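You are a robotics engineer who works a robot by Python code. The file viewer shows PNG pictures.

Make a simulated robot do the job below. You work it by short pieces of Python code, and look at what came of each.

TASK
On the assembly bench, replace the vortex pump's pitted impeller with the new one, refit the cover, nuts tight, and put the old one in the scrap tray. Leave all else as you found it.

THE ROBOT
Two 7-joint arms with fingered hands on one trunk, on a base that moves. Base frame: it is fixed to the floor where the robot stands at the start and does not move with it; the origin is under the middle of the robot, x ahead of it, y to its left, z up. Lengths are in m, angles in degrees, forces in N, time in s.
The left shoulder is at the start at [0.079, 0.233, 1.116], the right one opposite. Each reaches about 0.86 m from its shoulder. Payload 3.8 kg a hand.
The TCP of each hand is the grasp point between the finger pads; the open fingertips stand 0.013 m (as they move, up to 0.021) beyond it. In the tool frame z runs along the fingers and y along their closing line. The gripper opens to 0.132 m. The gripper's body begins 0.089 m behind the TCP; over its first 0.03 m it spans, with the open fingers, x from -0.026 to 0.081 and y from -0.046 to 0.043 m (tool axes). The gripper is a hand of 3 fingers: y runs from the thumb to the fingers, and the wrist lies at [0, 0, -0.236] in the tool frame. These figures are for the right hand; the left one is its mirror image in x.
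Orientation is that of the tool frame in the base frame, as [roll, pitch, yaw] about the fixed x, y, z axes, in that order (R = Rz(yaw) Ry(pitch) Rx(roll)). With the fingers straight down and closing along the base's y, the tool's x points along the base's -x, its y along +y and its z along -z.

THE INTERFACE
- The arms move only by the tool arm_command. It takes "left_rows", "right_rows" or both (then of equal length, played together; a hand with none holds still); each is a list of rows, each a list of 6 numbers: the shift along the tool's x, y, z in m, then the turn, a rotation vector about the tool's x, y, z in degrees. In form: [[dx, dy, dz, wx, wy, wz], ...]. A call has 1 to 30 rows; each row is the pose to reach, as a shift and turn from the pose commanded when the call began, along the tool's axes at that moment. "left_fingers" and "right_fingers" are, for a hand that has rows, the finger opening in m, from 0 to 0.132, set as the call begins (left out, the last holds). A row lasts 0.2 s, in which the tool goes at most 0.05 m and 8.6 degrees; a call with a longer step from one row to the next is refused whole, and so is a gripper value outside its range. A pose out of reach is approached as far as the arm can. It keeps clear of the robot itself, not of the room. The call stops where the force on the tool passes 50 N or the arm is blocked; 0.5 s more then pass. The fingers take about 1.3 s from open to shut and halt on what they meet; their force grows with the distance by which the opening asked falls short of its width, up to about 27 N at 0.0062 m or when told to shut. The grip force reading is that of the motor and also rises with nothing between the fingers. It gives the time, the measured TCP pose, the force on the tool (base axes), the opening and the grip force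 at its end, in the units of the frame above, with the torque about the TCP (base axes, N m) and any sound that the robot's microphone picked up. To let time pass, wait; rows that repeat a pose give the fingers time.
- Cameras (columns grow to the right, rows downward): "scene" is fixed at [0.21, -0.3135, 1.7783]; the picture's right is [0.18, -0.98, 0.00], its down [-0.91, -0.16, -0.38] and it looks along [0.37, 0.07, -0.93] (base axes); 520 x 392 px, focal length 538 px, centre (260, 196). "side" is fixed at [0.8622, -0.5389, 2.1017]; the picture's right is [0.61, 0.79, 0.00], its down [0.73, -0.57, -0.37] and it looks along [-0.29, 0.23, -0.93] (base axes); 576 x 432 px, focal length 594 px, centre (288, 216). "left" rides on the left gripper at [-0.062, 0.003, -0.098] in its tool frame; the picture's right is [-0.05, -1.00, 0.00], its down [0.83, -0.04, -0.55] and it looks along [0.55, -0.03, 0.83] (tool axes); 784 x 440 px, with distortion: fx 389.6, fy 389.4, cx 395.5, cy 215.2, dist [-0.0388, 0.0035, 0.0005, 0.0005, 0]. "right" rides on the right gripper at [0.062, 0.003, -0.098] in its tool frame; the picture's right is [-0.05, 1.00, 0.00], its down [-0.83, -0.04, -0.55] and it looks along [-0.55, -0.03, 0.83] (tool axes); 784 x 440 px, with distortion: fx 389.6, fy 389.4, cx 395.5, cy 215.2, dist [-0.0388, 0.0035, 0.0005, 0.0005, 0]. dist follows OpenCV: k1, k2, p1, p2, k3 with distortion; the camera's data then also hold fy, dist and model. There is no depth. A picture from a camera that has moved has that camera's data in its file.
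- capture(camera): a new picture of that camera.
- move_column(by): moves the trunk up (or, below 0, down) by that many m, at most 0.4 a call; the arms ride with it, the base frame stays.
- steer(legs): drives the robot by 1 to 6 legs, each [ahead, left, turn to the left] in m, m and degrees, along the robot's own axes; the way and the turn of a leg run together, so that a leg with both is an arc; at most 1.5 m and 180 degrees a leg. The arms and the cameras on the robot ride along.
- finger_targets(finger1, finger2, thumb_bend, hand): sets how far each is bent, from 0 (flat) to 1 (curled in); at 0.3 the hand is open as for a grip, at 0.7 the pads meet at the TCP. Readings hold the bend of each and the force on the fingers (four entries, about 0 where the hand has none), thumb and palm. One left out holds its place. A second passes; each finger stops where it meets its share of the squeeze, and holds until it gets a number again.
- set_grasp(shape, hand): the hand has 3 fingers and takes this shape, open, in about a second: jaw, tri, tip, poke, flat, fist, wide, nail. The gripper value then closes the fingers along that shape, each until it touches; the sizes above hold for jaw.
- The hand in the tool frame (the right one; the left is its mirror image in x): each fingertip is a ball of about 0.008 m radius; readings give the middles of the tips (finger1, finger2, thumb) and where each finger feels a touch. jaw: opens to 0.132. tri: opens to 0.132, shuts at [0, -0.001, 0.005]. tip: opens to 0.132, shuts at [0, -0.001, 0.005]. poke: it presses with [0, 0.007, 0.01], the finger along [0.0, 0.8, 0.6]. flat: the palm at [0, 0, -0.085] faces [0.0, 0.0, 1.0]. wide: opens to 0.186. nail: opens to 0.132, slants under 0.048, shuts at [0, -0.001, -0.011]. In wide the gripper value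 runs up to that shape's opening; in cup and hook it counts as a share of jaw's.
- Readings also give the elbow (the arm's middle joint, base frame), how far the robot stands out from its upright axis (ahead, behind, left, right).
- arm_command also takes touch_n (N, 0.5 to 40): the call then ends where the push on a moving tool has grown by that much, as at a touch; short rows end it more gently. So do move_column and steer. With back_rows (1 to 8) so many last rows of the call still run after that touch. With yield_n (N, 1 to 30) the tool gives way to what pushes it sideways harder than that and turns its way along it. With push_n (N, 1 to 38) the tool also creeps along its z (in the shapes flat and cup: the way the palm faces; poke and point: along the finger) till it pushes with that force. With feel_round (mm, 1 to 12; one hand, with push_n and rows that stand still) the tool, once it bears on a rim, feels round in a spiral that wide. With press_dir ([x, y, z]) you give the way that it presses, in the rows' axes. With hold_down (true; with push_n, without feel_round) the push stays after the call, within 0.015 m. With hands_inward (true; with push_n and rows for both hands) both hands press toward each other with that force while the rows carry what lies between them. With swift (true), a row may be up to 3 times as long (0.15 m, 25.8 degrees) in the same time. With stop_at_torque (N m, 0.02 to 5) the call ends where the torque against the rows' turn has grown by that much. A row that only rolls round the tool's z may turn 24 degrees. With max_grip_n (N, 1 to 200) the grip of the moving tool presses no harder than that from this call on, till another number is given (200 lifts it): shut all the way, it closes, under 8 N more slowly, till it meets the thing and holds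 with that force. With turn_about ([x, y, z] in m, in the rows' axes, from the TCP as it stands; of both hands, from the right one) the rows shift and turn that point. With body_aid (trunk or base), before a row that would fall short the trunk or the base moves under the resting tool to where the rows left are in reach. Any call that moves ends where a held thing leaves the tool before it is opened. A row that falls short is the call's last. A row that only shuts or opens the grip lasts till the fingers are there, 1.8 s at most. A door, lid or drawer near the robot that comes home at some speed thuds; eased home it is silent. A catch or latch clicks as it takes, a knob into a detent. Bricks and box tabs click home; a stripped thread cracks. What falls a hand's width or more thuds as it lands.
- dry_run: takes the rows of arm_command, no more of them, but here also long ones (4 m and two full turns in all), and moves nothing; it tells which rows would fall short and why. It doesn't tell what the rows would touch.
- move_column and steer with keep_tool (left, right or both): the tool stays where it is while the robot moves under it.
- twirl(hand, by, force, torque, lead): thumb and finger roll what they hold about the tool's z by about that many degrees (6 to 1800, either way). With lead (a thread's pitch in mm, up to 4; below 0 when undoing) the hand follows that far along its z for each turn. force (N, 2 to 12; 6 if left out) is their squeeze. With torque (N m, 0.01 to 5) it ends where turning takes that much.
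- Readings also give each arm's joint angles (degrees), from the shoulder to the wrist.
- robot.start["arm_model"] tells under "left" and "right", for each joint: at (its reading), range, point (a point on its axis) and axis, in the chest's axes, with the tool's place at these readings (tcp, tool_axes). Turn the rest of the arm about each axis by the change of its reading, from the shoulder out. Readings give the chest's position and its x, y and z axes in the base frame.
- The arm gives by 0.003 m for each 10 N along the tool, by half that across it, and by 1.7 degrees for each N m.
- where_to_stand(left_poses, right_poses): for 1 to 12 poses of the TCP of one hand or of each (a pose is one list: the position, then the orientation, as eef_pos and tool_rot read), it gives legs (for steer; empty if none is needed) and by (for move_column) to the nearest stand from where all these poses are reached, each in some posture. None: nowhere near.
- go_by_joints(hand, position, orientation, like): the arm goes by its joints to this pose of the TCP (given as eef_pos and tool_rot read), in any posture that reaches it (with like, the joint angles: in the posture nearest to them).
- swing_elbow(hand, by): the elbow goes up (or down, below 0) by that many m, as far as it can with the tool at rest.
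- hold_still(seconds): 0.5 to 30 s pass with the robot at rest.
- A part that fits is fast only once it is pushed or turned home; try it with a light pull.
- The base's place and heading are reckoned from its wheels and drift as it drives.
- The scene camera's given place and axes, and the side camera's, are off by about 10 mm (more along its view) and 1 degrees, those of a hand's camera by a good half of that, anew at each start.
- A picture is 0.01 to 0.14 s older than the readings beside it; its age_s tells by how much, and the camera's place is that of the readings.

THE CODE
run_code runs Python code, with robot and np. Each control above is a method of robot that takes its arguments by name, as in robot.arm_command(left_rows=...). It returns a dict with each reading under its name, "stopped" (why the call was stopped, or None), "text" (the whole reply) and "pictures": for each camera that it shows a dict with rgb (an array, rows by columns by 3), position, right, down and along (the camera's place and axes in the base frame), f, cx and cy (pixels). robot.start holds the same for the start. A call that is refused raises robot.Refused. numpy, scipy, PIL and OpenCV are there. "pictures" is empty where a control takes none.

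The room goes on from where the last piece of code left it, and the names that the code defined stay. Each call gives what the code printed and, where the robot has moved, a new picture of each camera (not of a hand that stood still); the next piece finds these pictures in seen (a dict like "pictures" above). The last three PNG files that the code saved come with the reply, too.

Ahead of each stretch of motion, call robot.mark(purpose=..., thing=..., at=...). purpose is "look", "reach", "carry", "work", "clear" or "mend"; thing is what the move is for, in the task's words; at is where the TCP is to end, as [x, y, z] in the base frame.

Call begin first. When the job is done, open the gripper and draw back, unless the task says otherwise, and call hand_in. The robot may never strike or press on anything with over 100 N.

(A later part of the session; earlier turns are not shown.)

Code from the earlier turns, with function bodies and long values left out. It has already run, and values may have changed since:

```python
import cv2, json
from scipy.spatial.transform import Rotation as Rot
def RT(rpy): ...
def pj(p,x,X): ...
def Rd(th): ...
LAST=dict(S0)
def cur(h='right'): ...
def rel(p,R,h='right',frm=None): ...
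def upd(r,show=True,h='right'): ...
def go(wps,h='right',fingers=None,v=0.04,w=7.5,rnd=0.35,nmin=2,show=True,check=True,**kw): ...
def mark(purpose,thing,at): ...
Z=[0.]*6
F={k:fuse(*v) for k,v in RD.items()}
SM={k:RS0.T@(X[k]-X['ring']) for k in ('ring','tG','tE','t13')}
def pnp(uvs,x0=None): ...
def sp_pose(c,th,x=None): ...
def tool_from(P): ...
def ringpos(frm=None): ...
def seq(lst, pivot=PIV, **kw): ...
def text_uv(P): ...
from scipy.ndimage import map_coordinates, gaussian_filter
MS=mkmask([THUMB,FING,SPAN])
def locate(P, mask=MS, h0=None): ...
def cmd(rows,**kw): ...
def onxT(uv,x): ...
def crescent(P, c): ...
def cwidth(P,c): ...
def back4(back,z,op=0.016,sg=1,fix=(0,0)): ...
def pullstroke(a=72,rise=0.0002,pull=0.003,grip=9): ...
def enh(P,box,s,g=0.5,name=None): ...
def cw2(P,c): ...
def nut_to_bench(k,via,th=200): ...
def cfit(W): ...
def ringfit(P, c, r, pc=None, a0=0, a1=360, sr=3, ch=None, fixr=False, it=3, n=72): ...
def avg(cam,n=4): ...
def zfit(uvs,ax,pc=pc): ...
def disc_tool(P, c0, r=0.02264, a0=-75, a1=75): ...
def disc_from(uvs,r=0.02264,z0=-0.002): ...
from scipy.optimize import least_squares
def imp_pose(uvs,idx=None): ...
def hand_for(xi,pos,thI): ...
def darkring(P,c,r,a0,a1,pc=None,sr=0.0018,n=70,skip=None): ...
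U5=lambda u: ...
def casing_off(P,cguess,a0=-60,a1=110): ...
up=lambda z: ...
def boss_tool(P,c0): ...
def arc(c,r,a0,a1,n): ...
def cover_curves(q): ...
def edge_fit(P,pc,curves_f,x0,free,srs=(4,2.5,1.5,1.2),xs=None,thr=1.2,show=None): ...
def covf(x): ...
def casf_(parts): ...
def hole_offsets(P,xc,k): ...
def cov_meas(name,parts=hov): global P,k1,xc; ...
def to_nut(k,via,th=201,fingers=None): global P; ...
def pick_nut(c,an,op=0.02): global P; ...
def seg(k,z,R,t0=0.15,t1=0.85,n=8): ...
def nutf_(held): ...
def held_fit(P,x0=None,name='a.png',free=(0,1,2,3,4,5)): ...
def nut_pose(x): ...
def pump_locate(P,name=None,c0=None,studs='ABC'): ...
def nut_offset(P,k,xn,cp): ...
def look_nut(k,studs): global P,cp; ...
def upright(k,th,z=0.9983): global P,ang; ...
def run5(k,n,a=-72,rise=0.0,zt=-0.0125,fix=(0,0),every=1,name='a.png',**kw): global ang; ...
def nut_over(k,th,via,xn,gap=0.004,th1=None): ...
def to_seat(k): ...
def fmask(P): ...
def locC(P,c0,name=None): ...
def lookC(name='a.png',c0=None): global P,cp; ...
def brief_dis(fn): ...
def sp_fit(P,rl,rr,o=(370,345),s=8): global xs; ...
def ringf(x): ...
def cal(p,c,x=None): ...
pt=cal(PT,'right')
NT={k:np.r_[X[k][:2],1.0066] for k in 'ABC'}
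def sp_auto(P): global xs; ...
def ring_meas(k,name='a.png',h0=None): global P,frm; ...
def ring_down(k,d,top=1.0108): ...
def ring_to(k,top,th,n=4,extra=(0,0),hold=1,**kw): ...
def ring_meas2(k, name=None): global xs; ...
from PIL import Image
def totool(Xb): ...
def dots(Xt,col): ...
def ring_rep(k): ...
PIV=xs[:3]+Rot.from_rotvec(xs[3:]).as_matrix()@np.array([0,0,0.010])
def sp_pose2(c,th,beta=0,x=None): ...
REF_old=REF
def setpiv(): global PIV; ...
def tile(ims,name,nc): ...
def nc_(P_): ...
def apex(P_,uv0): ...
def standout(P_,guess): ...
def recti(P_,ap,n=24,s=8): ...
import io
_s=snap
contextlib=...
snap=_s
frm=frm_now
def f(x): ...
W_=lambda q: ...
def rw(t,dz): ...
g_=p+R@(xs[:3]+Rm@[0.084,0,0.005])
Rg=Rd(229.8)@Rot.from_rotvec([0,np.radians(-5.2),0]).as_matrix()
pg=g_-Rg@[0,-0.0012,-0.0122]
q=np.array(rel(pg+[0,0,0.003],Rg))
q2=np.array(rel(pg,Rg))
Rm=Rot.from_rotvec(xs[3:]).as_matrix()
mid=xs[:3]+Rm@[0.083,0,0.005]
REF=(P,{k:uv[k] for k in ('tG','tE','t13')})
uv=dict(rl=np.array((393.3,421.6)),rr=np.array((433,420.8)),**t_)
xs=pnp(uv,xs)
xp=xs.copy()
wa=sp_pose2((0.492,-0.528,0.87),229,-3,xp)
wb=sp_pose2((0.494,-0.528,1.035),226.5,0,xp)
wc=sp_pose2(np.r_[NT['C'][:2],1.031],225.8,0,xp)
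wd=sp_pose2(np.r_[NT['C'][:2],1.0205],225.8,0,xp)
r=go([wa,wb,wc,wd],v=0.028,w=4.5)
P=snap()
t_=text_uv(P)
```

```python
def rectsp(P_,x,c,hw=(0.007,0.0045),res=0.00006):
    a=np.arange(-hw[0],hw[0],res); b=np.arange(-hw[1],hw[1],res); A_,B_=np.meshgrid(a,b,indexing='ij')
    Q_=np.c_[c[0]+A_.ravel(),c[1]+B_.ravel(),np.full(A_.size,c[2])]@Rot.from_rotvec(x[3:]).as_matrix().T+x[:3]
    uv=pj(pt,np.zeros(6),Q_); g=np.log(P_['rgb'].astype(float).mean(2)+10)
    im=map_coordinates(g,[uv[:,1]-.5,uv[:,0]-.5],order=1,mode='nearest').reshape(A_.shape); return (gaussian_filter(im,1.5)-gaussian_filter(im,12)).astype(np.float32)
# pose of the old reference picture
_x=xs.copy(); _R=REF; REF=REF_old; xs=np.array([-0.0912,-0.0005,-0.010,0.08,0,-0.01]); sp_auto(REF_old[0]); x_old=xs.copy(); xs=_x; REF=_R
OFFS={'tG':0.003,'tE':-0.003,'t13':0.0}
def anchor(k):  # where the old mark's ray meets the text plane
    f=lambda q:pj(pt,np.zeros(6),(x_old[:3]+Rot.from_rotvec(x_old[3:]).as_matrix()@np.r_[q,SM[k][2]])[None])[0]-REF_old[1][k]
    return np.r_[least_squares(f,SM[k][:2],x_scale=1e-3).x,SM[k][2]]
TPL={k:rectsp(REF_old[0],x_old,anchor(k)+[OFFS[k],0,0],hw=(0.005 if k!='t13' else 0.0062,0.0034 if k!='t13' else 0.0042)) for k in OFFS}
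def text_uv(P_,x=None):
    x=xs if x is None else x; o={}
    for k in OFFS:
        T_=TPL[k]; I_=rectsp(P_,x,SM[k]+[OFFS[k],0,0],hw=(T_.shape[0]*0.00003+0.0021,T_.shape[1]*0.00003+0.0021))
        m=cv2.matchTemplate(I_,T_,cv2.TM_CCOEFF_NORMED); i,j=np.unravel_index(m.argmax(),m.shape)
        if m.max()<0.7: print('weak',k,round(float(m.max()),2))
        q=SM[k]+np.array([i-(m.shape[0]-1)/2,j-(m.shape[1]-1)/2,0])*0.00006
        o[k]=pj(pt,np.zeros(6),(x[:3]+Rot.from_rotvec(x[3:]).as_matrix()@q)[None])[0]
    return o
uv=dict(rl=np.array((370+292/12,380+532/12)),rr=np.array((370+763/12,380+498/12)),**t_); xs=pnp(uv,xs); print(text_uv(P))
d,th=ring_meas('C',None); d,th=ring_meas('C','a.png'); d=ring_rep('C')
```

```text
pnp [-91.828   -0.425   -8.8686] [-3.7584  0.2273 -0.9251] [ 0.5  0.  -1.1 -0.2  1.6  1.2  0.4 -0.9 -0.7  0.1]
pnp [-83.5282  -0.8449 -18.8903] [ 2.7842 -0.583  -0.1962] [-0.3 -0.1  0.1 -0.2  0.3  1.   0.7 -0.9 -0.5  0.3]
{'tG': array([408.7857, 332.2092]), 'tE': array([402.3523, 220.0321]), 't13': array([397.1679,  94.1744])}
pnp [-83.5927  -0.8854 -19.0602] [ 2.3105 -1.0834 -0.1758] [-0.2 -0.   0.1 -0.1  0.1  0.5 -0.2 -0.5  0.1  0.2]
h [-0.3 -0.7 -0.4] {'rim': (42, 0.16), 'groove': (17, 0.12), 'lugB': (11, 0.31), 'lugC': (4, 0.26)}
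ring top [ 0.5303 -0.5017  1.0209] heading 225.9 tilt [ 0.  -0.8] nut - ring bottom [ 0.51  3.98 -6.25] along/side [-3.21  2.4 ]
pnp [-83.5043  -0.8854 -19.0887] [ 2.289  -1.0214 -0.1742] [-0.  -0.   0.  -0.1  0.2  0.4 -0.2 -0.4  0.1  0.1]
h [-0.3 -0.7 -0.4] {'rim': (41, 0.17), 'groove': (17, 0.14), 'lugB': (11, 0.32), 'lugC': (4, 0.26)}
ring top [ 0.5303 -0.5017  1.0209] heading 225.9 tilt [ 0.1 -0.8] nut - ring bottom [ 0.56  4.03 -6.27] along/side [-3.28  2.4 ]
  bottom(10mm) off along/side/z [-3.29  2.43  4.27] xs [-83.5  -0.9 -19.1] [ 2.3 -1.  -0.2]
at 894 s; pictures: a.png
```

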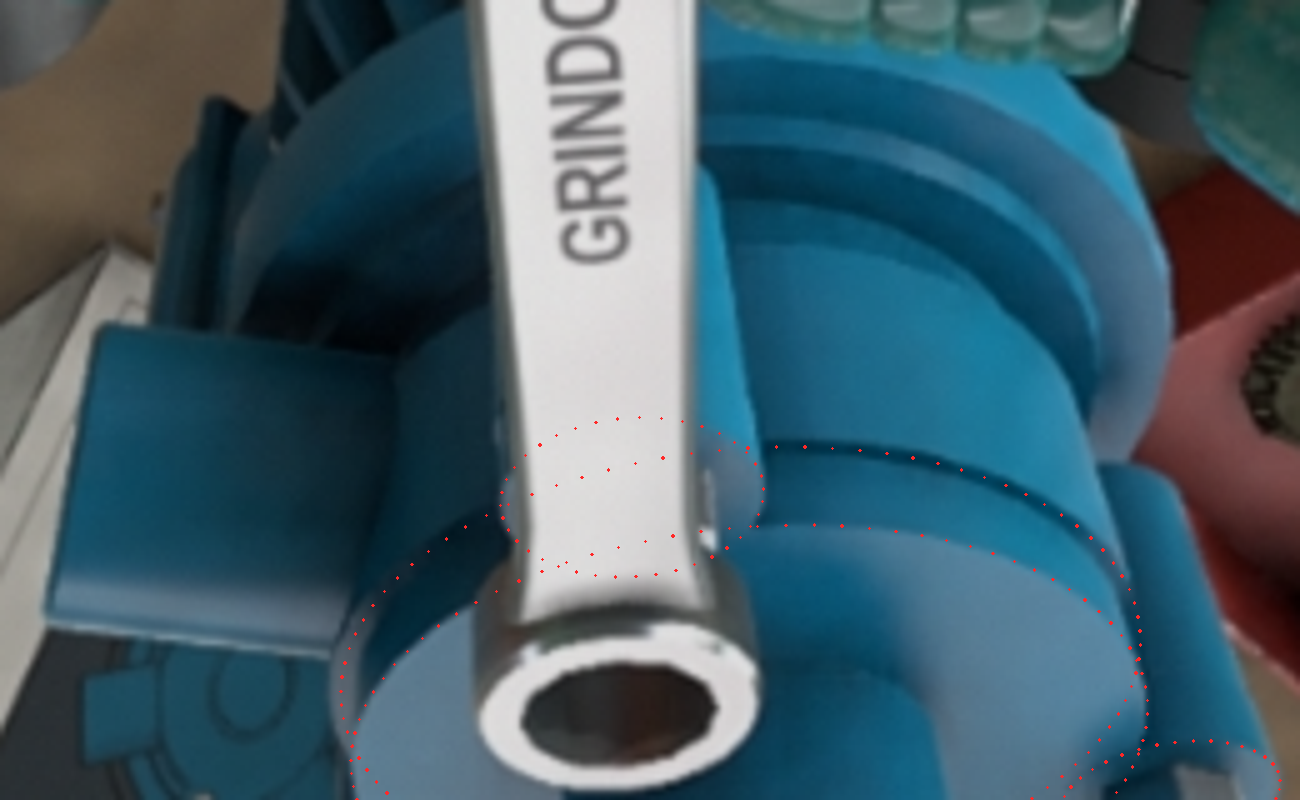

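```python
xs_now=xs.copy(); P_now=P; frm_now=frm
nm_=[k for k in F if F[k]['rgb'] is REF_old[0]['rgb'] or np.array_equal(F[k]['rgb'],REF_old[0]['rgb'])]; print(nm_)
def offl(name,k,x0):
    global snap,xs
    snap=lambda n=None:dict(F[name]); xs=np.array(x0)
    try:
        with contextlib.redirect_stdout(io.StringIO()) as f_: ring_meas2(k,None); ring_meas(k,None)
        L_=f_.getvalue().strip().split('\n'); print(name,[l for l in L_ if 'weak' in l], L_[-3][-50:]); ring_rep(k)
    finally: snap=_s
    return xs.copy()
for name,k,x0 in (('P10','B',[-0.0912,-0.0005,-0.010,0.07,0,-0.012]),('P12','B',[-0.0912,-0.0012,-0.010,0.09,0,-0.004]),('P18','C',[-0.0912,0.001,-0.0093,0.18,0.009,-0.02]),('P19','C',[-0.0912,0.0008,-0.0101,0.15,0,-0.02]),('P22','A',[-0.0912,0,-0.0085,0.08,0.017,-0.017])): offl(name,k,x0)
xs=xs_now; P=P_now; frm=frm_now
```

```text
['P13']
P10 [] -0.1 -0.   0.  -0.1  0.2  0.4 -0.2 -0.3  0.1  0.1]
  bottom(10mm) off along/side/z [-0.15 -0.28 -4.77] xs [-91.2  -0.5 -10.1] [ 4.3  0.2 -0.7]
P12 []  0.  -0.1  0.  -0.  -0.1  0.4 -0.1 -0.3  0.1  0.1]
  bottom(10mm) off along/side/z [ 0.04 -0.17 -5.2 ] xs [-91.3  -1.2 -10. ] [ 5.1  0.1 -0.3]
P18 []  0.  -0.  -0.  -0.   0.2  0.3 -0.2 -0.3  0.1  0.1]
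  bottom(10mm) off along/side/z [ 0.09  0.13 -3.87] xs [-91.4   1.   -9.3] [10.4  0.3 -1.1]
P19 []  0.  -0.1  0.  -0.  -0.1  0.4 -0.1 -0.3  0.1  0.1]
  bottom(10mm) off along/side/z [-0.05  0.18 -4.92] xs [-91.3   0.8 -10.1] [ 8.9 -0.1 -1. ]
P22 []  0.  -0.   0.  -0.  -0.1  0.4 -0.1 -0.3  0.1  0.1]
  bottom(10mm) off along/side/z [ 0.01 -0.08 -4.67] xs [-91.2  -0.1  -8.5] [ 5.   0.9 -1. ]
at 894 s; pictures: none, as the robot has not moved
```

```python
q=np.array(rel(*sp_pose(np.r_[NT['C'][:2],1.0178],225.9),frm=frm)); u_=np.array(up(0.001))
r=cmd([list(map(float,v)) for v in (q*0.5+u_*1.6,q*0.9+u_*1.8,q+u_*0.8,q,q)]); print(r.get('right_touch'))
d,th=ring_meas('C',None); d,th=ring_meas('C',None); d=ring_rep('C')
```

```text
894.8 None [0.4713, -0.5545, 0.9991] -134.3 F [0.2, 0.0, -1.2] Tz -0.02 w 0.0087 16.1 [[10.9, -11.5], [11.1, -11.2], [-13.8, -12.5]] [7.0, 6.4, 13.5]
[[0.0123, 0.0063, -0.0104], [-0.0112, 0.004, -0.0113], [0.0003, -0.0078, -0.0121]]
pnp [-83.5358  -0.8944 -19.0307] [ 2.071  -1.0224 -0.2028] [ 0.  -0.1 -0.  -0.   0.1  0.5 -0.1 -0.4  0.   0.1]
h [-0.   0.2  0. ] {'rim': (42, 0.11), 'groove': (18, 0.17), 'lugB': (10, 0.3)}
ring top [ 0.5314 -0.4961  1.0175] heading 226.0 tilt [-0.2  0.2] nut - ring bottom [-0.46 -1.69 -2.86] along/side [ 1.53 -0.85]
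pnp [-83.558   -0.8982 -19.0203] [ 2.1234 -1.0369 -0.2056] [-0.  -0.  -0.  -0.1  0.1  0.4  0.1 -0.3 -0.1  0.1]
h [-0.   0.2  0. ] {'rim': (42, 0.15), 'groove': (18, 0.15), 'lugB': (10, 0.3)}
ring top [ 0.5314 -0.4961  1.0174] heading 226.0 tilt [-0.2  0.1] nut - ring bottom [-0.48 -1.73 -2.85] along/side [ 1.57 -0.86]
  bottom(10mm) off along/side/z [ 1.58 -0.86  0.85] xs [-83.6  -0.9 -19. ] [ 2.1 -1.  -0.2]
at 895 s; pictures: scene, right, side
```

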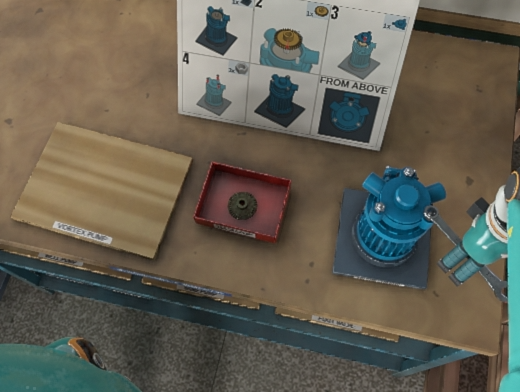

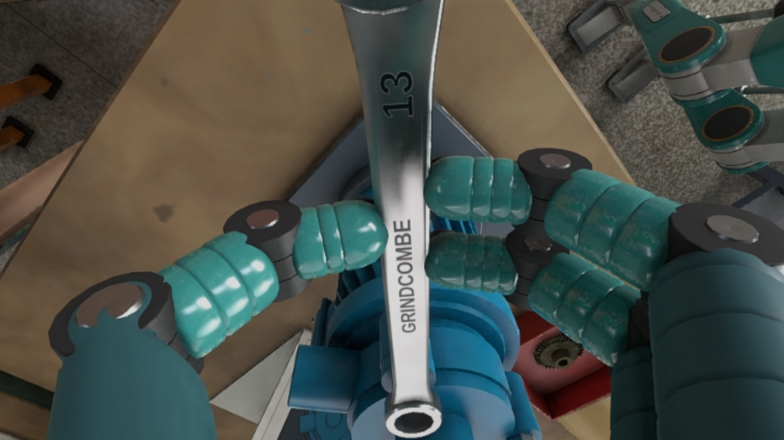

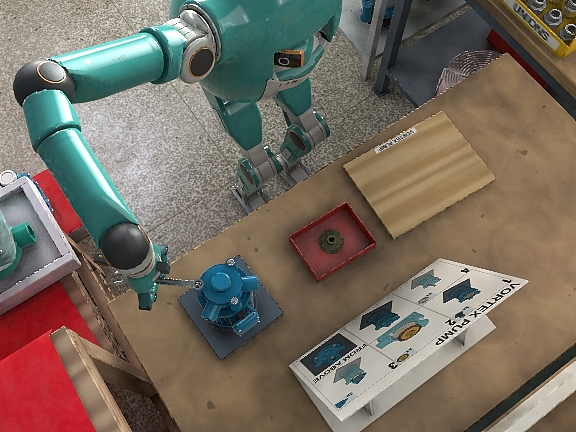

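```python
setpiv()
def nudge(k,d,gain=0.9,dz=0.0,dth=0.0,**kw):
    e=d[:2]*gain
    r=seq([([*e*0.6,dz*0.3],dth*0.6),([*e,dz*0.7],dth),([*e,dz],dth)],pivot=PIV,**kw); print(r.get('right_touch'),r['right_ft_torque'])
    with contextlib.redirect_stdout(io.StringIO()) as f_: ring_meas(k,None); ring_meas(k,None)
    L_=f_.getvalue().strip().split('\n'); print([l for l in L_ if 'weak' in l],L_[-2][:22],L_[-1][:62]); return ring_rep(k)
d=nudge('C',d,0.85)
```

```text
t 895.4 stop None | eef_pos=[0.4711, -0.5549, 1.0005] tool_rot=[177.8, -0.8, -134.3] wrist_force=[0.2, 0.0, -1.3] ft_torque=[-0.01, -0.01, 0.0] grip_width=0.0087 grasp_force=16.3
    right joints allow a turn about the tool's z of: [150.0, -210.0]
[[0.0126, 0.0058, -0.011], [-0.0114, 0.0053, -0.0114], [-0.0001, -0.0076, -0.0119]] [-0.01, -0.01, 0.0]
[] h [-0.1 -0.6  0.2] {'r ring top [ 0.5306 -0.4972  1.0179] heading 225.9 tilt [-0.2  0
  bottom(10mm) off along/side/z [ 0.22 -0.62  1.3 ] xs [-83.5  -0.9 -19. ] [ 2.1 -1.  -0.2]
at 895 s; pictures: scene, side
```

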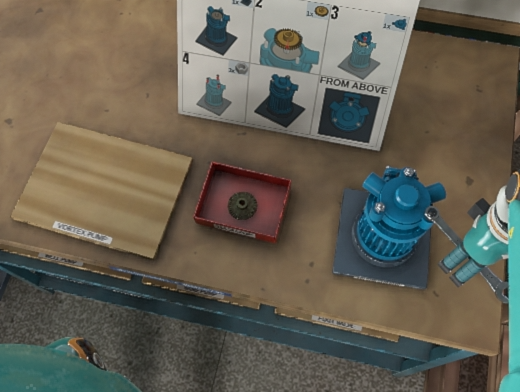

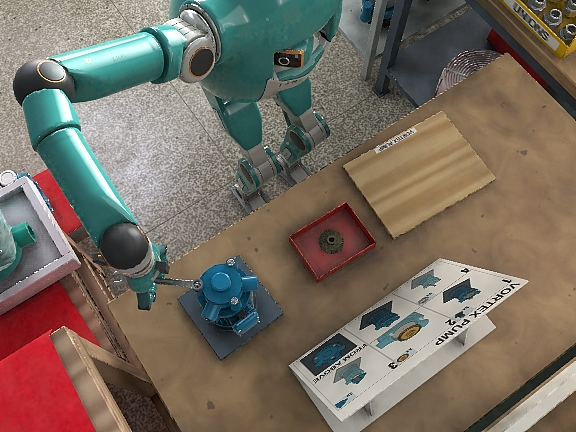

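```python
mark('work','spanner ring onto cover nut',cur()[0]-[0,0,0.006])
d=nudge('C',d,0.9,dz=-0.001)
```

```text
t 896.1 stop None | eef_pos=[0.4708, -0.5553, 0.9988] tool_rot=[177.8, -0.8, -134.3] wrist_force=[-0.1, -1.1, -0.5] ft_torque=[-0.03, 0.0, 0.01] grip_width=0.0087 grasp_force=15.8
    right joints allow a turn about the tool's z of: [150.0, -210.0]
[[0.0122, 0.0057, -0.0111], [-0.0113, 0.0054, -0.0105], [0.0003, -0.008, -0.0117]] [-0.03, 0.0, 0.01]
[] h [-0.5  0.6  0.3] {'r ring top [ 0.5309 -0.4974  1.0167] heading 226.0 tilt [-0.2  0
  bottom(10mm) off along/side/z [ 0.35 -0.3   0.13] xs [-83.5  -0.9 -19. ] [ 2.1 -1.  -0.2]
at 896 s; pictures: scene, side
```

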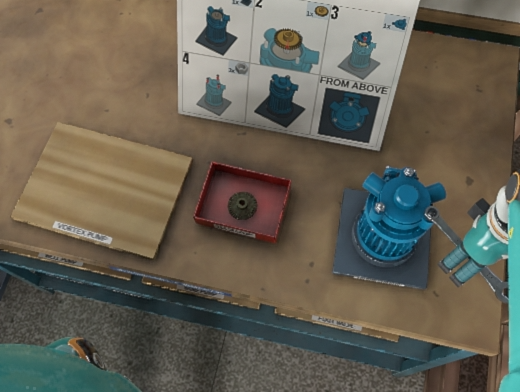

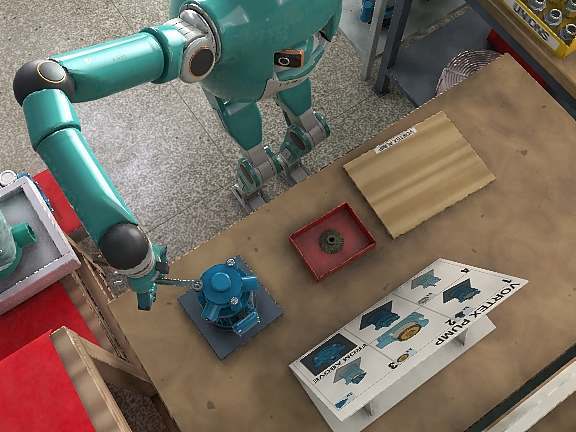

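```python
e=d[:2]*1.1
r=seq([([*e,0],0),([*e,-0.0005],0),([*e,-0.0013],0),([*e,-0.0013],0)],pivot=PIV); print(r.get('right_touch'))
def meas(k,show=None):
    with contextlib.redirect_stdout(io.StringIO()) as f_: ring_meas(k,None); ring_meas(k,None)
    L_=f_.getvalue().strip().split('\n'); print([l for l in L_ if 'weak' in l],L_[-2][:22],L_[-1][:66])
    if show: enh(P,(350,340,490,440),7,0.85,show)
    return ring_rep(k)
d=meas('C','a.png')
```

```text
t 897.0 stop None | eef_pos=[0.4711, -0.555, 0.9984] tool_rot=[177.8, -0.8, -134.3] wrist_force=[0.2, -0.4, 0.0] ft_torque=[-0.04, 0.01, 0.01] grip_width=0.0087 grasp_force=16.2
    right joints allow a turn about the tool's z of: [150.0, -210.0]
[[0.0114, 0.0065, -0.0109], [-0.0107, 0.0055, -0.0116], [0.0002, -0.0081, -0.0117]]
[] h [-0.9  0.  -0.1] {'r ring top [ 0.5309 -0.4982  1.0164] heading 226.0 tilt [-0.2  0.1] 
  bottom(10mm) off along/side/z [-0.22  0.22 -0.21] xs [-83.6  -0.9 -19. ] [ 2.1 -1.  -0.2]
at 897 s; pictures: scene, side, a.png
```

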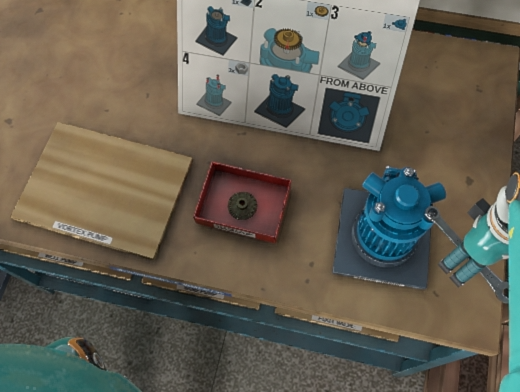

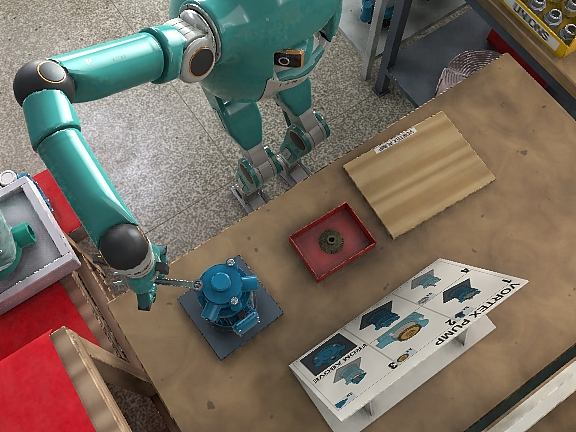

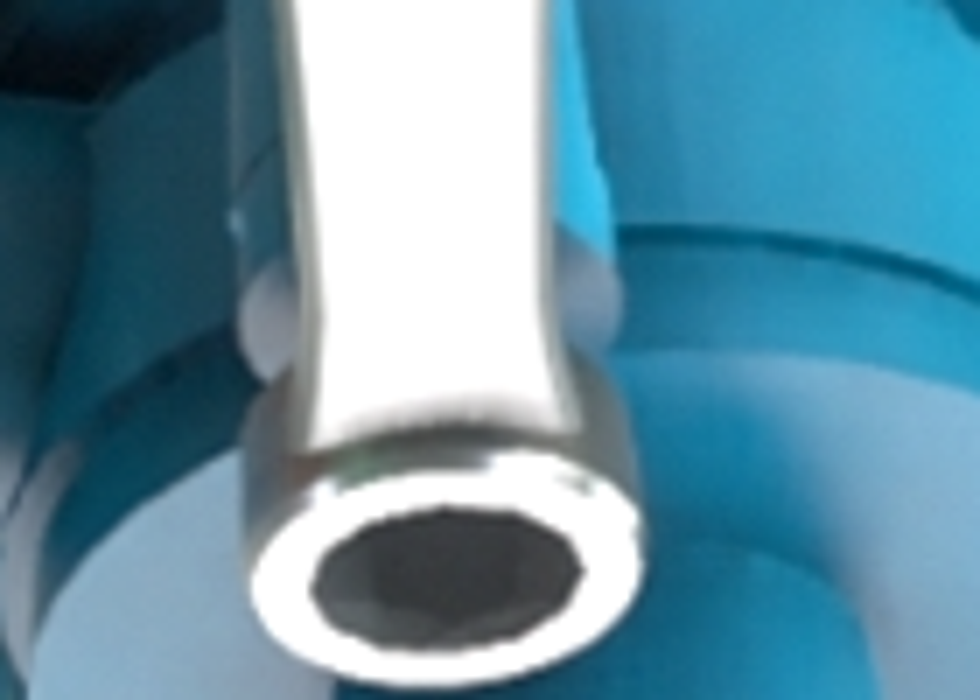

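```python
e=d[:2]*0.5
r=seq([([*e,-0.0006],0),([*e,-0.0013],0),([*e,-0.0013],0)],pivot=PIV); print(r.get('right_touch'))
d=meas('C','a.png')
```

```text
t 897.9 stop None | eef_pos=[0.4713, -0.555, 0.997] tool_rot=[177.8, -0.6, -134.2] wrist_force=[0.8, 0.7, 0.6] ft_torque=[0.06, -0.03, 0.0] grip_width=0.0041 grasp_force=4.9
    right joints allow a turn about the tool's z of: [150.0, -210.0]
[[0.0123, 0.0029, -0.0073], [-0.0117, 0.0042, -0.0097], [0.0009, -0.0076, -0.0052]]
['weak tG 0.27', 'weak tE 0.22', 'weak t13 0.63', 'weak tG 0.27', 'weak tE 0.25', 'weak t13 0.29'] h [-1.2  0.6 -0.5] {'r ring top [ 0.5279 -0.5028  1.0183] heading 226.5 tilt [ 4.8 -1.1] 
  bottom(10mm) off along/side/z [-6.53  1.4   1.72] xs [-77.5  -1.9 -21.6] [ 3.3  4.1 -0.6]
at 898 s; pictures: scene, right, side, a.png
```

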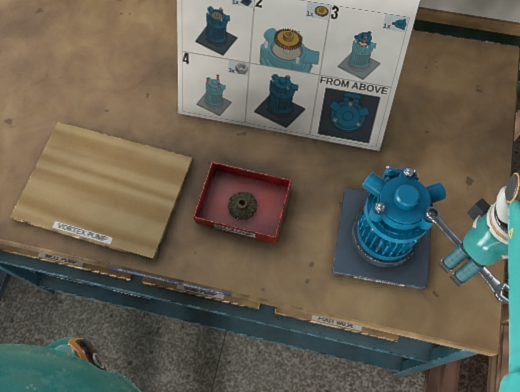

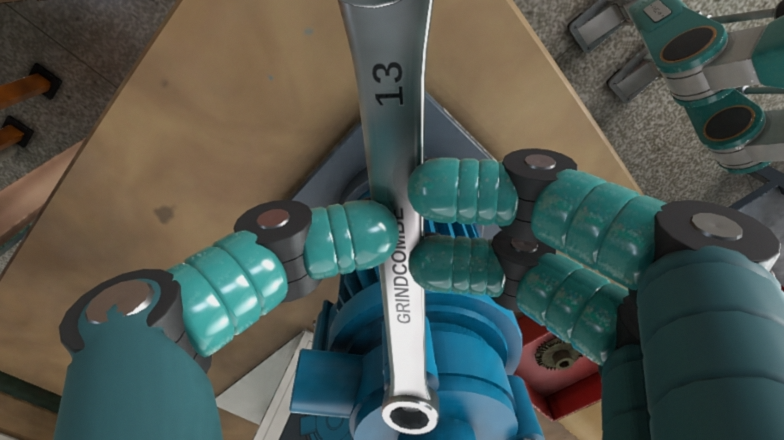

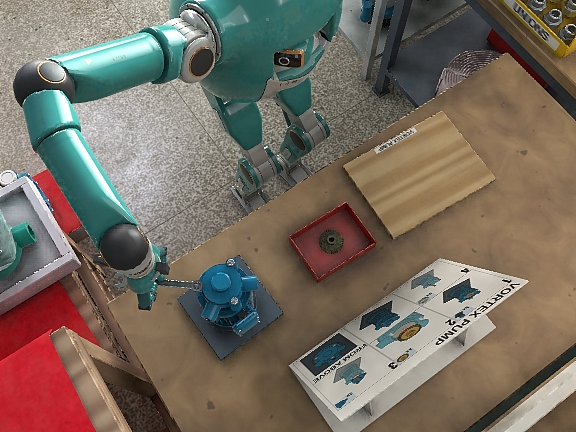

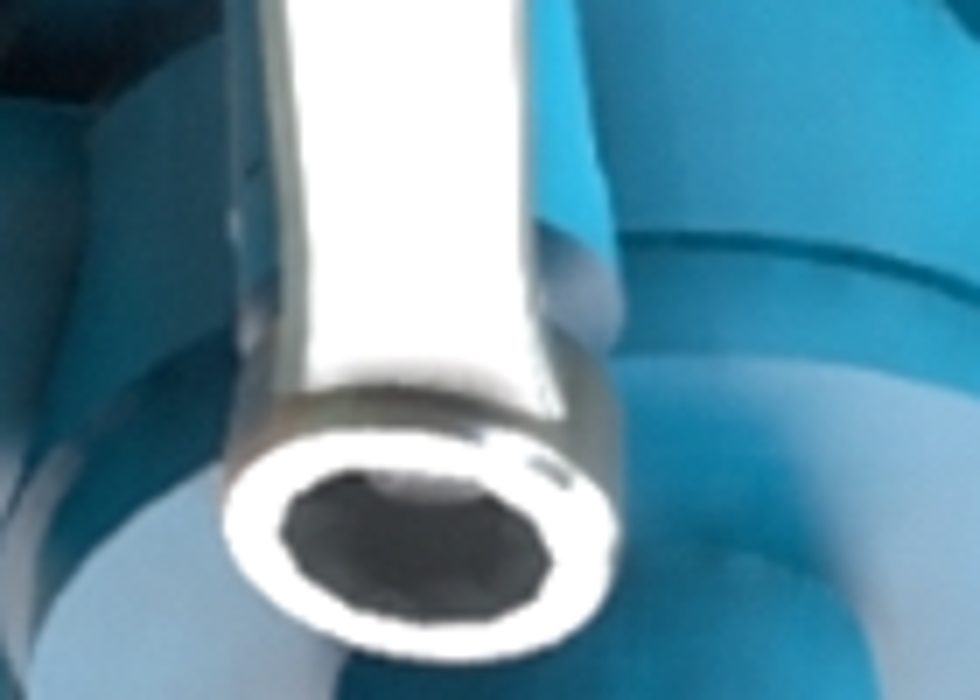

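```python
P=snap(); P['rgb']=avg('right',4)['rgb']; enh(P,(355,50,445,340),4,0.9,'a.png'); enh(P,(370,380,450,440),12,0.9,'b.png')
print(LAST['right_fingertips'],LAST['right_finger forces'],LAST['right_bend'])
```

```text
[[0.0116, 0.0086, -0.0119], [-0.0118, 0.0068, -0.0122], [0.0002, -0.0124, -0.0133]] [4.0, 2.8, 0.0, 0.0, 23.0, 0.0] [0.75, 0.75, 0.9]
at 898 s; pictures: a.png, b.png
```

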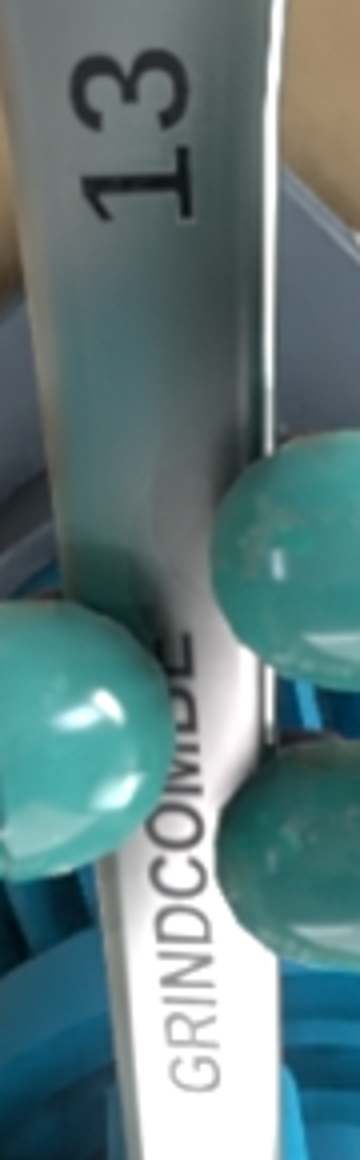

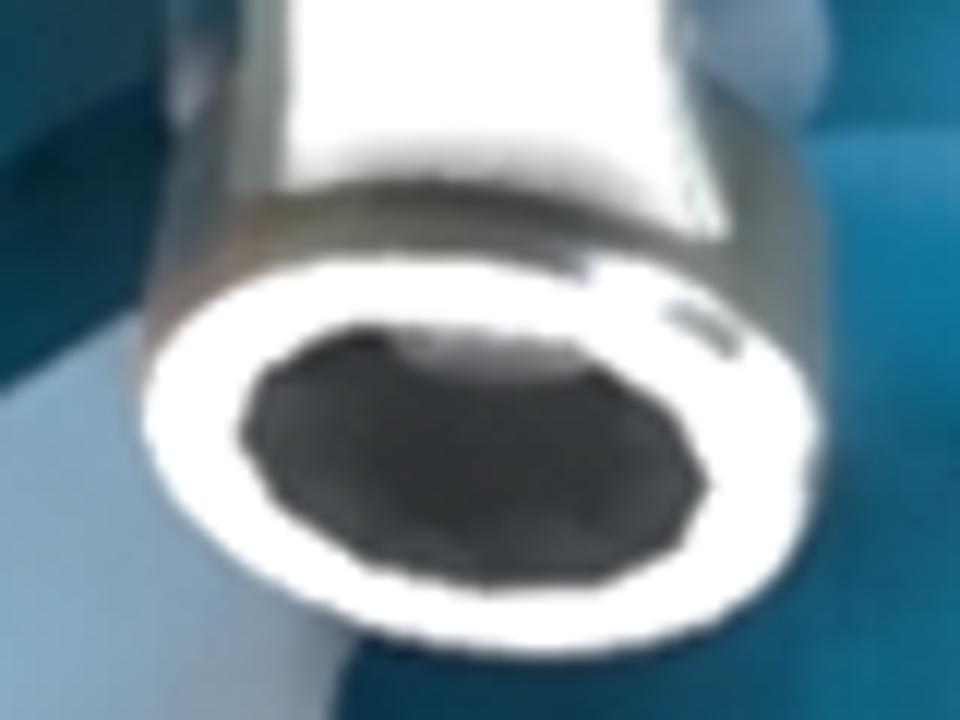

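```python
uv=dict(rl=np.array((370+240/12,380+432/12)),rr=np.array((370+710/12,380+487/12)),tG=np.array((355+195/4,50+1092/4)),tE=np.array((355+166/4,50+632/4)),t13=np.array((355+133/4,50+137/4)))
xs=pnp(uv,np.array([-0.083,-0.002,-0.016,-0.2,-0.05,0])); d=meas('C')
Rm=Rot.from_rotvec(xs[3:]).as_matrix()
for L_ in (0.071,0.083,0.095):
    print(L_,[np.round((xs[:3]+Rm@np.array([L_,y_,0.005]))*1000,1) for y_ in (-0.0068,0.0068)])
```

```text
pnp [-82.7165  -2.4402 -17.5141] [-8.7085 -2.9149 -0.738 ] [ 0.2 -0.  -0.1 -0.   0.5  0.3 -1.5 -0.2  0.8  0. ]
['weak tE 0.53', 'weak tE 0.53'] h [-1.2  0.5 -0.5] {'r ring top [ 0.5316 -0.4996  1.0144] heading 226.3 tilt [-2.2 10.8] 
  bottom(10mm) off along/side/z [-0.42 -0.15 -2.04] xs [-82.5  -2.5 -17.7] [-8.7 -2.9 -0.8]
0.071 [array([-12. ,  -9.1,  -8.1]), array([-11.7,   4.3, -10.2])]
0.083 [array([ 0. , -9.2, -7.5]), array([ 0.2,  4.2, -9.6])]
0.095 [array([12. , -9.4, -6.9]), array([12.2,  4.1, -9. ])]
at 898 s; pictures: none, as the robot has not moved
```

```python
r=ring_to('C',1.0122,226.0,n=4,hold=1); print(r.get('right_touch'),r['right_ft_torque'])
P=snap(); enh(P,(355,50,445,340),4,0.9,'a.png'); enh(P,(370,380,450,440),12,0.9,'b.png')
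try: d=meas('C')
except Exception as e: print(e)
```

```text
899.2 None [0.4721, -0.5549, 0.9974] -134.7 F [0.4, 1.8, -0.6] Tz -0.02 w 0.0044 5.1 [[8.6, -11.9], [6.9, -12.2], [-12.4, -13.3]] [1.5, 1.0, 13.7]
[[0.0132, 0.0031, -0.0081], [-0.0124, 0.0042, -0.0109], [0.0025, -0.0089, -0.0053]] [0.02, -0.03, -0.02]
['weak tE 0.54', 'weak tE 0.56'] h [-0.6 -0.7 -0.8] {'r ring top [ 0.5308 -0.4979  1.0112] heading 226.3 tilt [0.1 8.6] nu
  bottom(10mm) off along/side/z [-0.16 -1.5  -5.33] xs [-83.   -2.8 -16.9] [-17.   -2.9  -1.1]
at 899 s; pictures: scene, right, side, a.png, b.png
```

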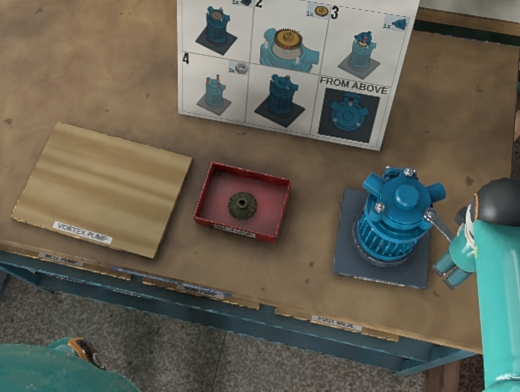

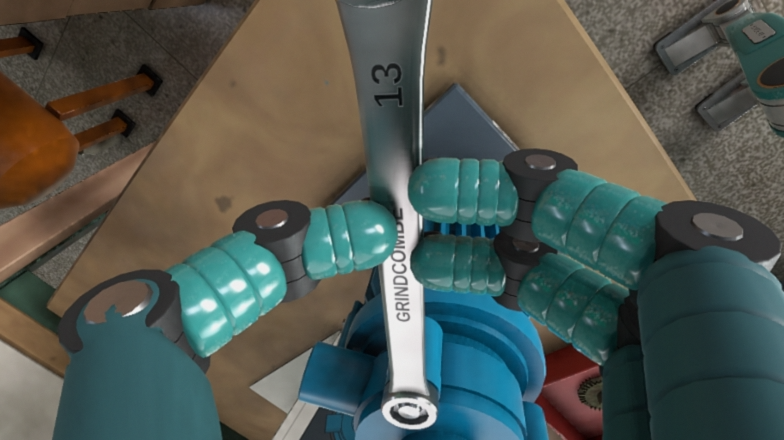

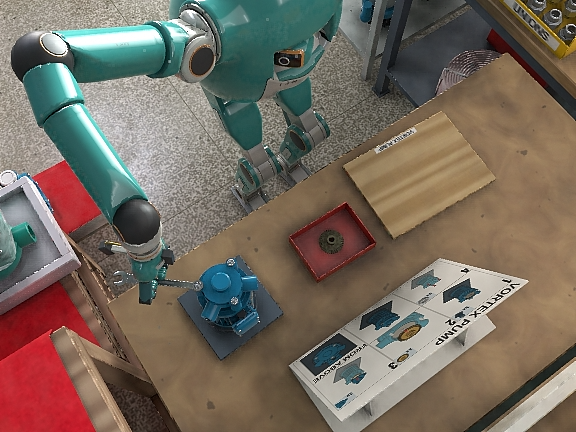

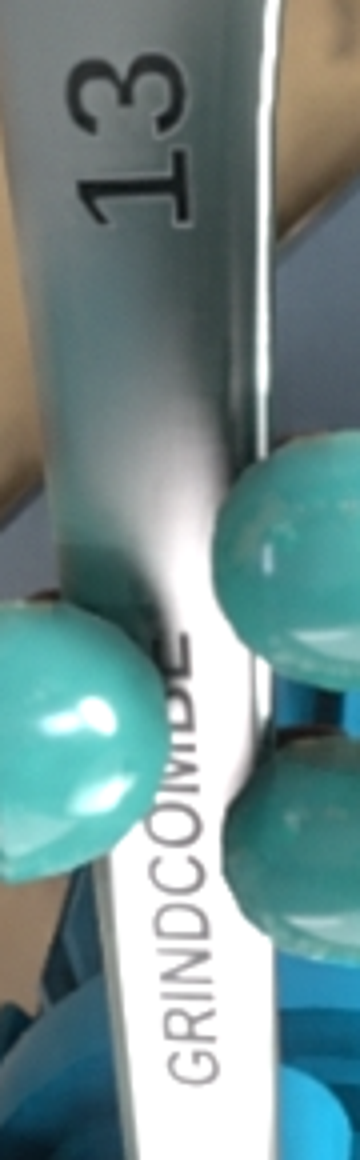

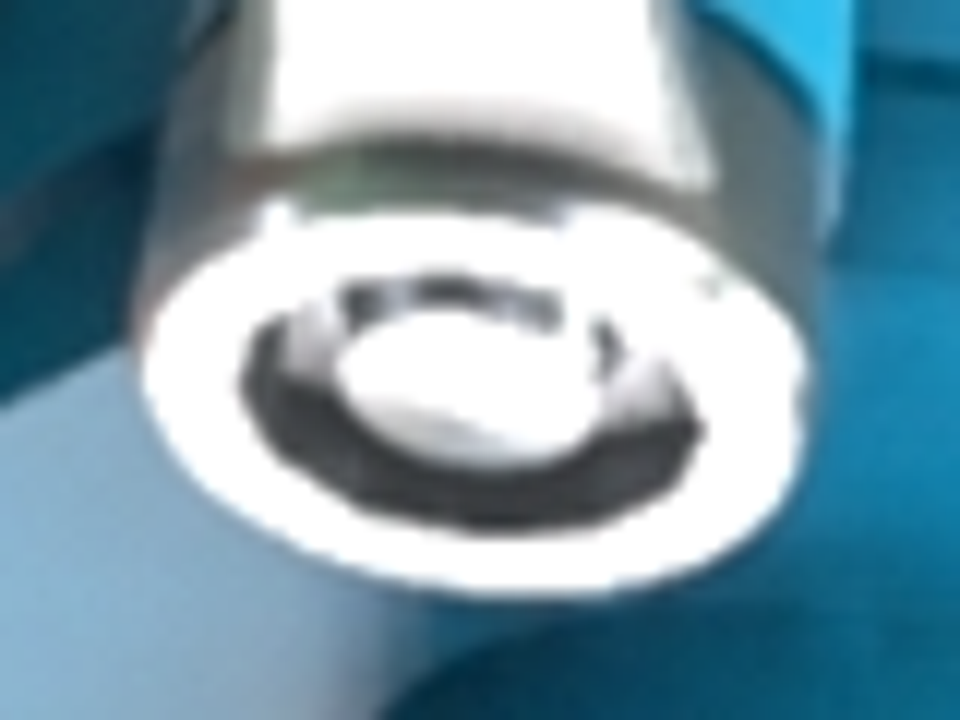

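```python
uv=dict(rl=np.array((370+240/12,380+378/12)),rr=np.array((370+705/12,380+428/12)),tG=np.array((355+194/4,50+1088/4)),tE=np.array((355+165/4,50+632/4)),t13=np.array((355+130/4,50+142/4)))
xs=pnp(uv,xs); locate(P,MS); frm=tool_from(P); print(ringpos(frm)); ring_rep('C')
def pivot_on(k):
    global PIV
    PIV=frm[1].T@(np.r_[NT[k][:2],1.004]-frm[0]); return PIV
print(pivot_on('C'))
def ntq(r):
    p,R=cur(); arm=-(R@PIV); f=np.array(r['right_wrist_force']); return float(np.cross(arm,f)[2]+r['right_ft_torque'][2])
def thn(): 
    R=cur()[1]; return np.degrees(np.arctan2(R[1,0],R[0,0]))%360
TQ={}
def tighten(k,n,da=-4,lim=0.33):
    for i in range(n):
        R0=cur()[1]; p,R=cur(); Rn=RT([0,0,da])@R; q=list(map(float,rel(p+R@PIV-Rn@PIV,Rn)))
        r=upd(robot.arm_command(right_rows=[q,q,q]),False); t=ntq(r); TQ.setdefault(k,[]).append((thn(),t))
        print('%.1f th %.1f torque %.2f F'%(r['time'],thn(),t),r['right_wrist_force'],'w',r['right_grip_width'],r['right_grasp_force'],[r['right_finger forces'][j] for j in(0,1,4)],[None if a is None else round(a[2]*1000,1) for a in r.get('right_touch',[])],r['stopped'] or '',[l for l in r['text'].split('\n') if 'sound' in l or 'heard' in l])
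        if t>lim or r['stopped'] or any(a is None for a in r.get('right_touch',[None])[2:]): break
p,R=cur(); mark('work','tighten cover nut',np.r_[NT['C'][:2],p[2]]+RT([0,0,-30])@(p-np.r_[NT['C'][:2],p[2]]))
tighten('C',5)
P=snap(); enh(P,(355,50,445,340),3,0.9,'a.png'); enh(P,(370,380,450,440),10,0.9,'b.png')
```

```text
pnp [-82.8151  -2.4481 -15.6553] [-8.1782 -1.4992 -0.6692] [ 0.2  0.1  0.   0.1  0.5 -0.9 -1.8  0.8  1.  -0.3]
h [-0.6 -0.7 -0.8] {'rim': (32, 0.2), 'groove': (19, 0.25)}
(array([ 0.5306, -0.498 ,  1.0099]), 226.0, array([-0.0177, -0.0221, -0.9996]))
  bottom(10mm) off along/side/z [-0.65 -0.09 -6.69] xs [-82.8  -2.4 -15.7] [-8.2 -1.5 -0.7]
[-0.0835 -0.0017 -0.0098]
900.0 th 220.9 torque -0.00 F [0.7, 0.5, -0.3] w 0.0044 5.2 [1.6, 1.4, 13.5] [-7.1, -10.1, -6.1]  []
900.9 th 217.2 torque 0.18 F [2.3, -0.7, -0.7] w 0.0044 5.4 [1.5, 1.0, 14.6] [-6.6, -9.6, -5.9]  []
901.6 th 213.2 torque 0.01 F [0.5, 0.2, 0.5] w 0.0044 5.3 [1.7, 1.0, 15.3] [-6.7, -10.1, -6.7]  []
902.3 th 209.1 torque 0.08 F [1.2, 0.1, -0.2] w 0.0044 4.9 [1.6, 1.2, 14.9] [-7.2, -10.2, -5.8]  []
903.0 th 205.2 torque 0.01 F [-0.3, -0.1, 0.1] w 0.0045 5.1 [1.6, 0.9, 15.1] [-5.9, -9.9, -5.5]  []
at 903 s; pictures: scene, right, side, a.png, b.png
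```

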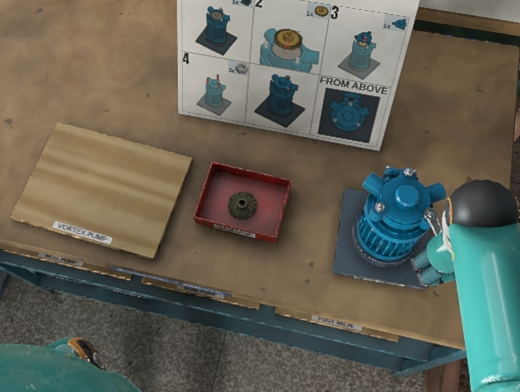

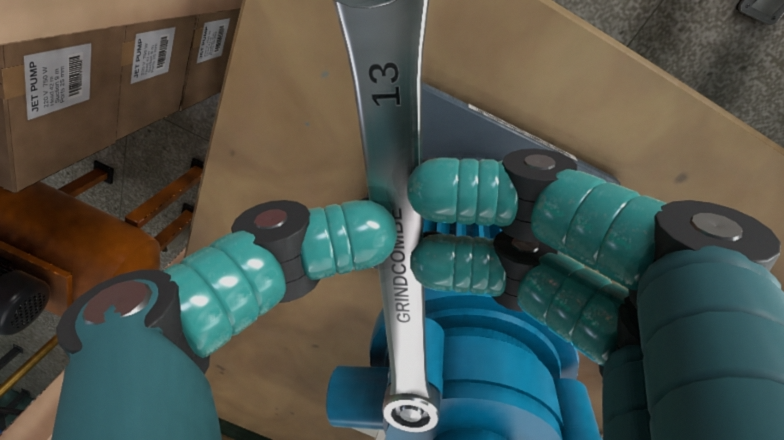

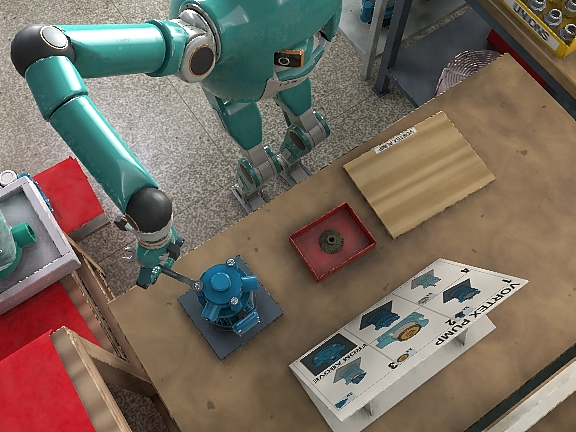

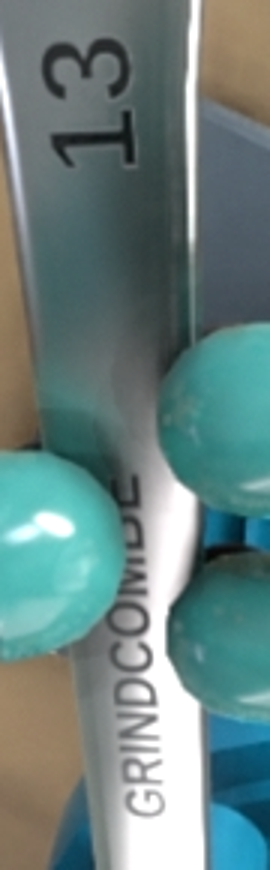

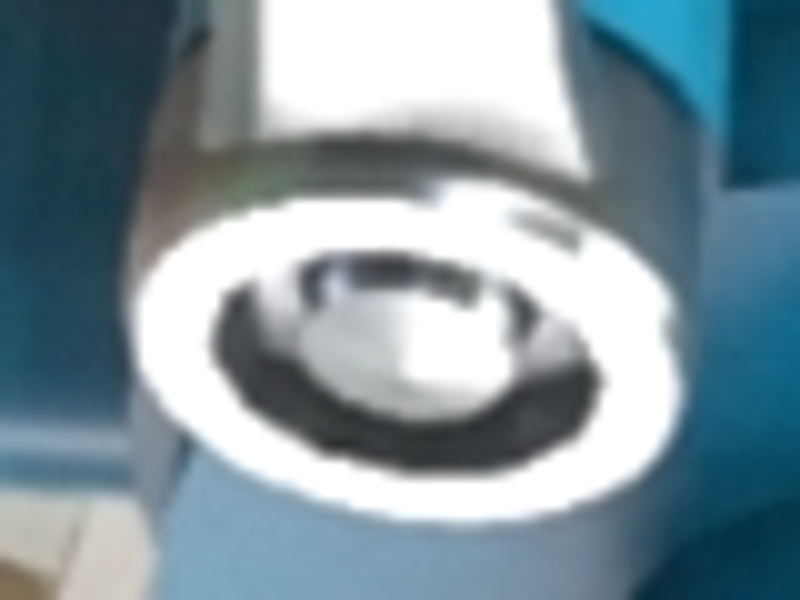

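```python
tighten('C',6,da=-5,lim=0.28)
P=snap(); enh(P,(355,50,445,340),3,0.9,'a.png'); enh(P,(370,380,450,440),10,0.9,'b.png')
```

```text
903.9 th 199.9 torque 0.16 F [0.4, -1.6, -0.2] w 0.0048 4.7 [1.3, 0.9, 14.0] [-5.3, -10.3, -6.3]  []
904.9 th 195.0 torque 0.13 F [2.9, -0.5, -0.6] w 0.0042 5.2 [0.5, 0.6, 14.1] [-5.5, -10.1, -6.1]  []
905.7 th 189.9 torque 0.24 F [2.7, -1.8, -0.5] w 0.0041 4.0 [0.5, 0.7, 15.0] [-6.4, -10.4, -5.9]  []
906.4 th 184.8 torque 0.21 F [1.5, -2.5, -0.5] w 0.004 5.3 [0.5, 0.7, 15.7] [-5.3, -9.8, -6.1]  []
907.1 th 180.4 torque 0.25 F [2.1, -3.0, -0.5] w 0.004 4.9 [0.7, 0.6, 16.0] [-5.1, -10.1, -5.9]  []
908.1 th 175.1 torque 0.40 F [1.3, -4.6, -0.2] w 0.0046 5.3 [0.6, 0.1, 16.1] [-4.9, None, -4.9]  []
at 908 s; pictures: scene, right, side, a.png, b.png
```

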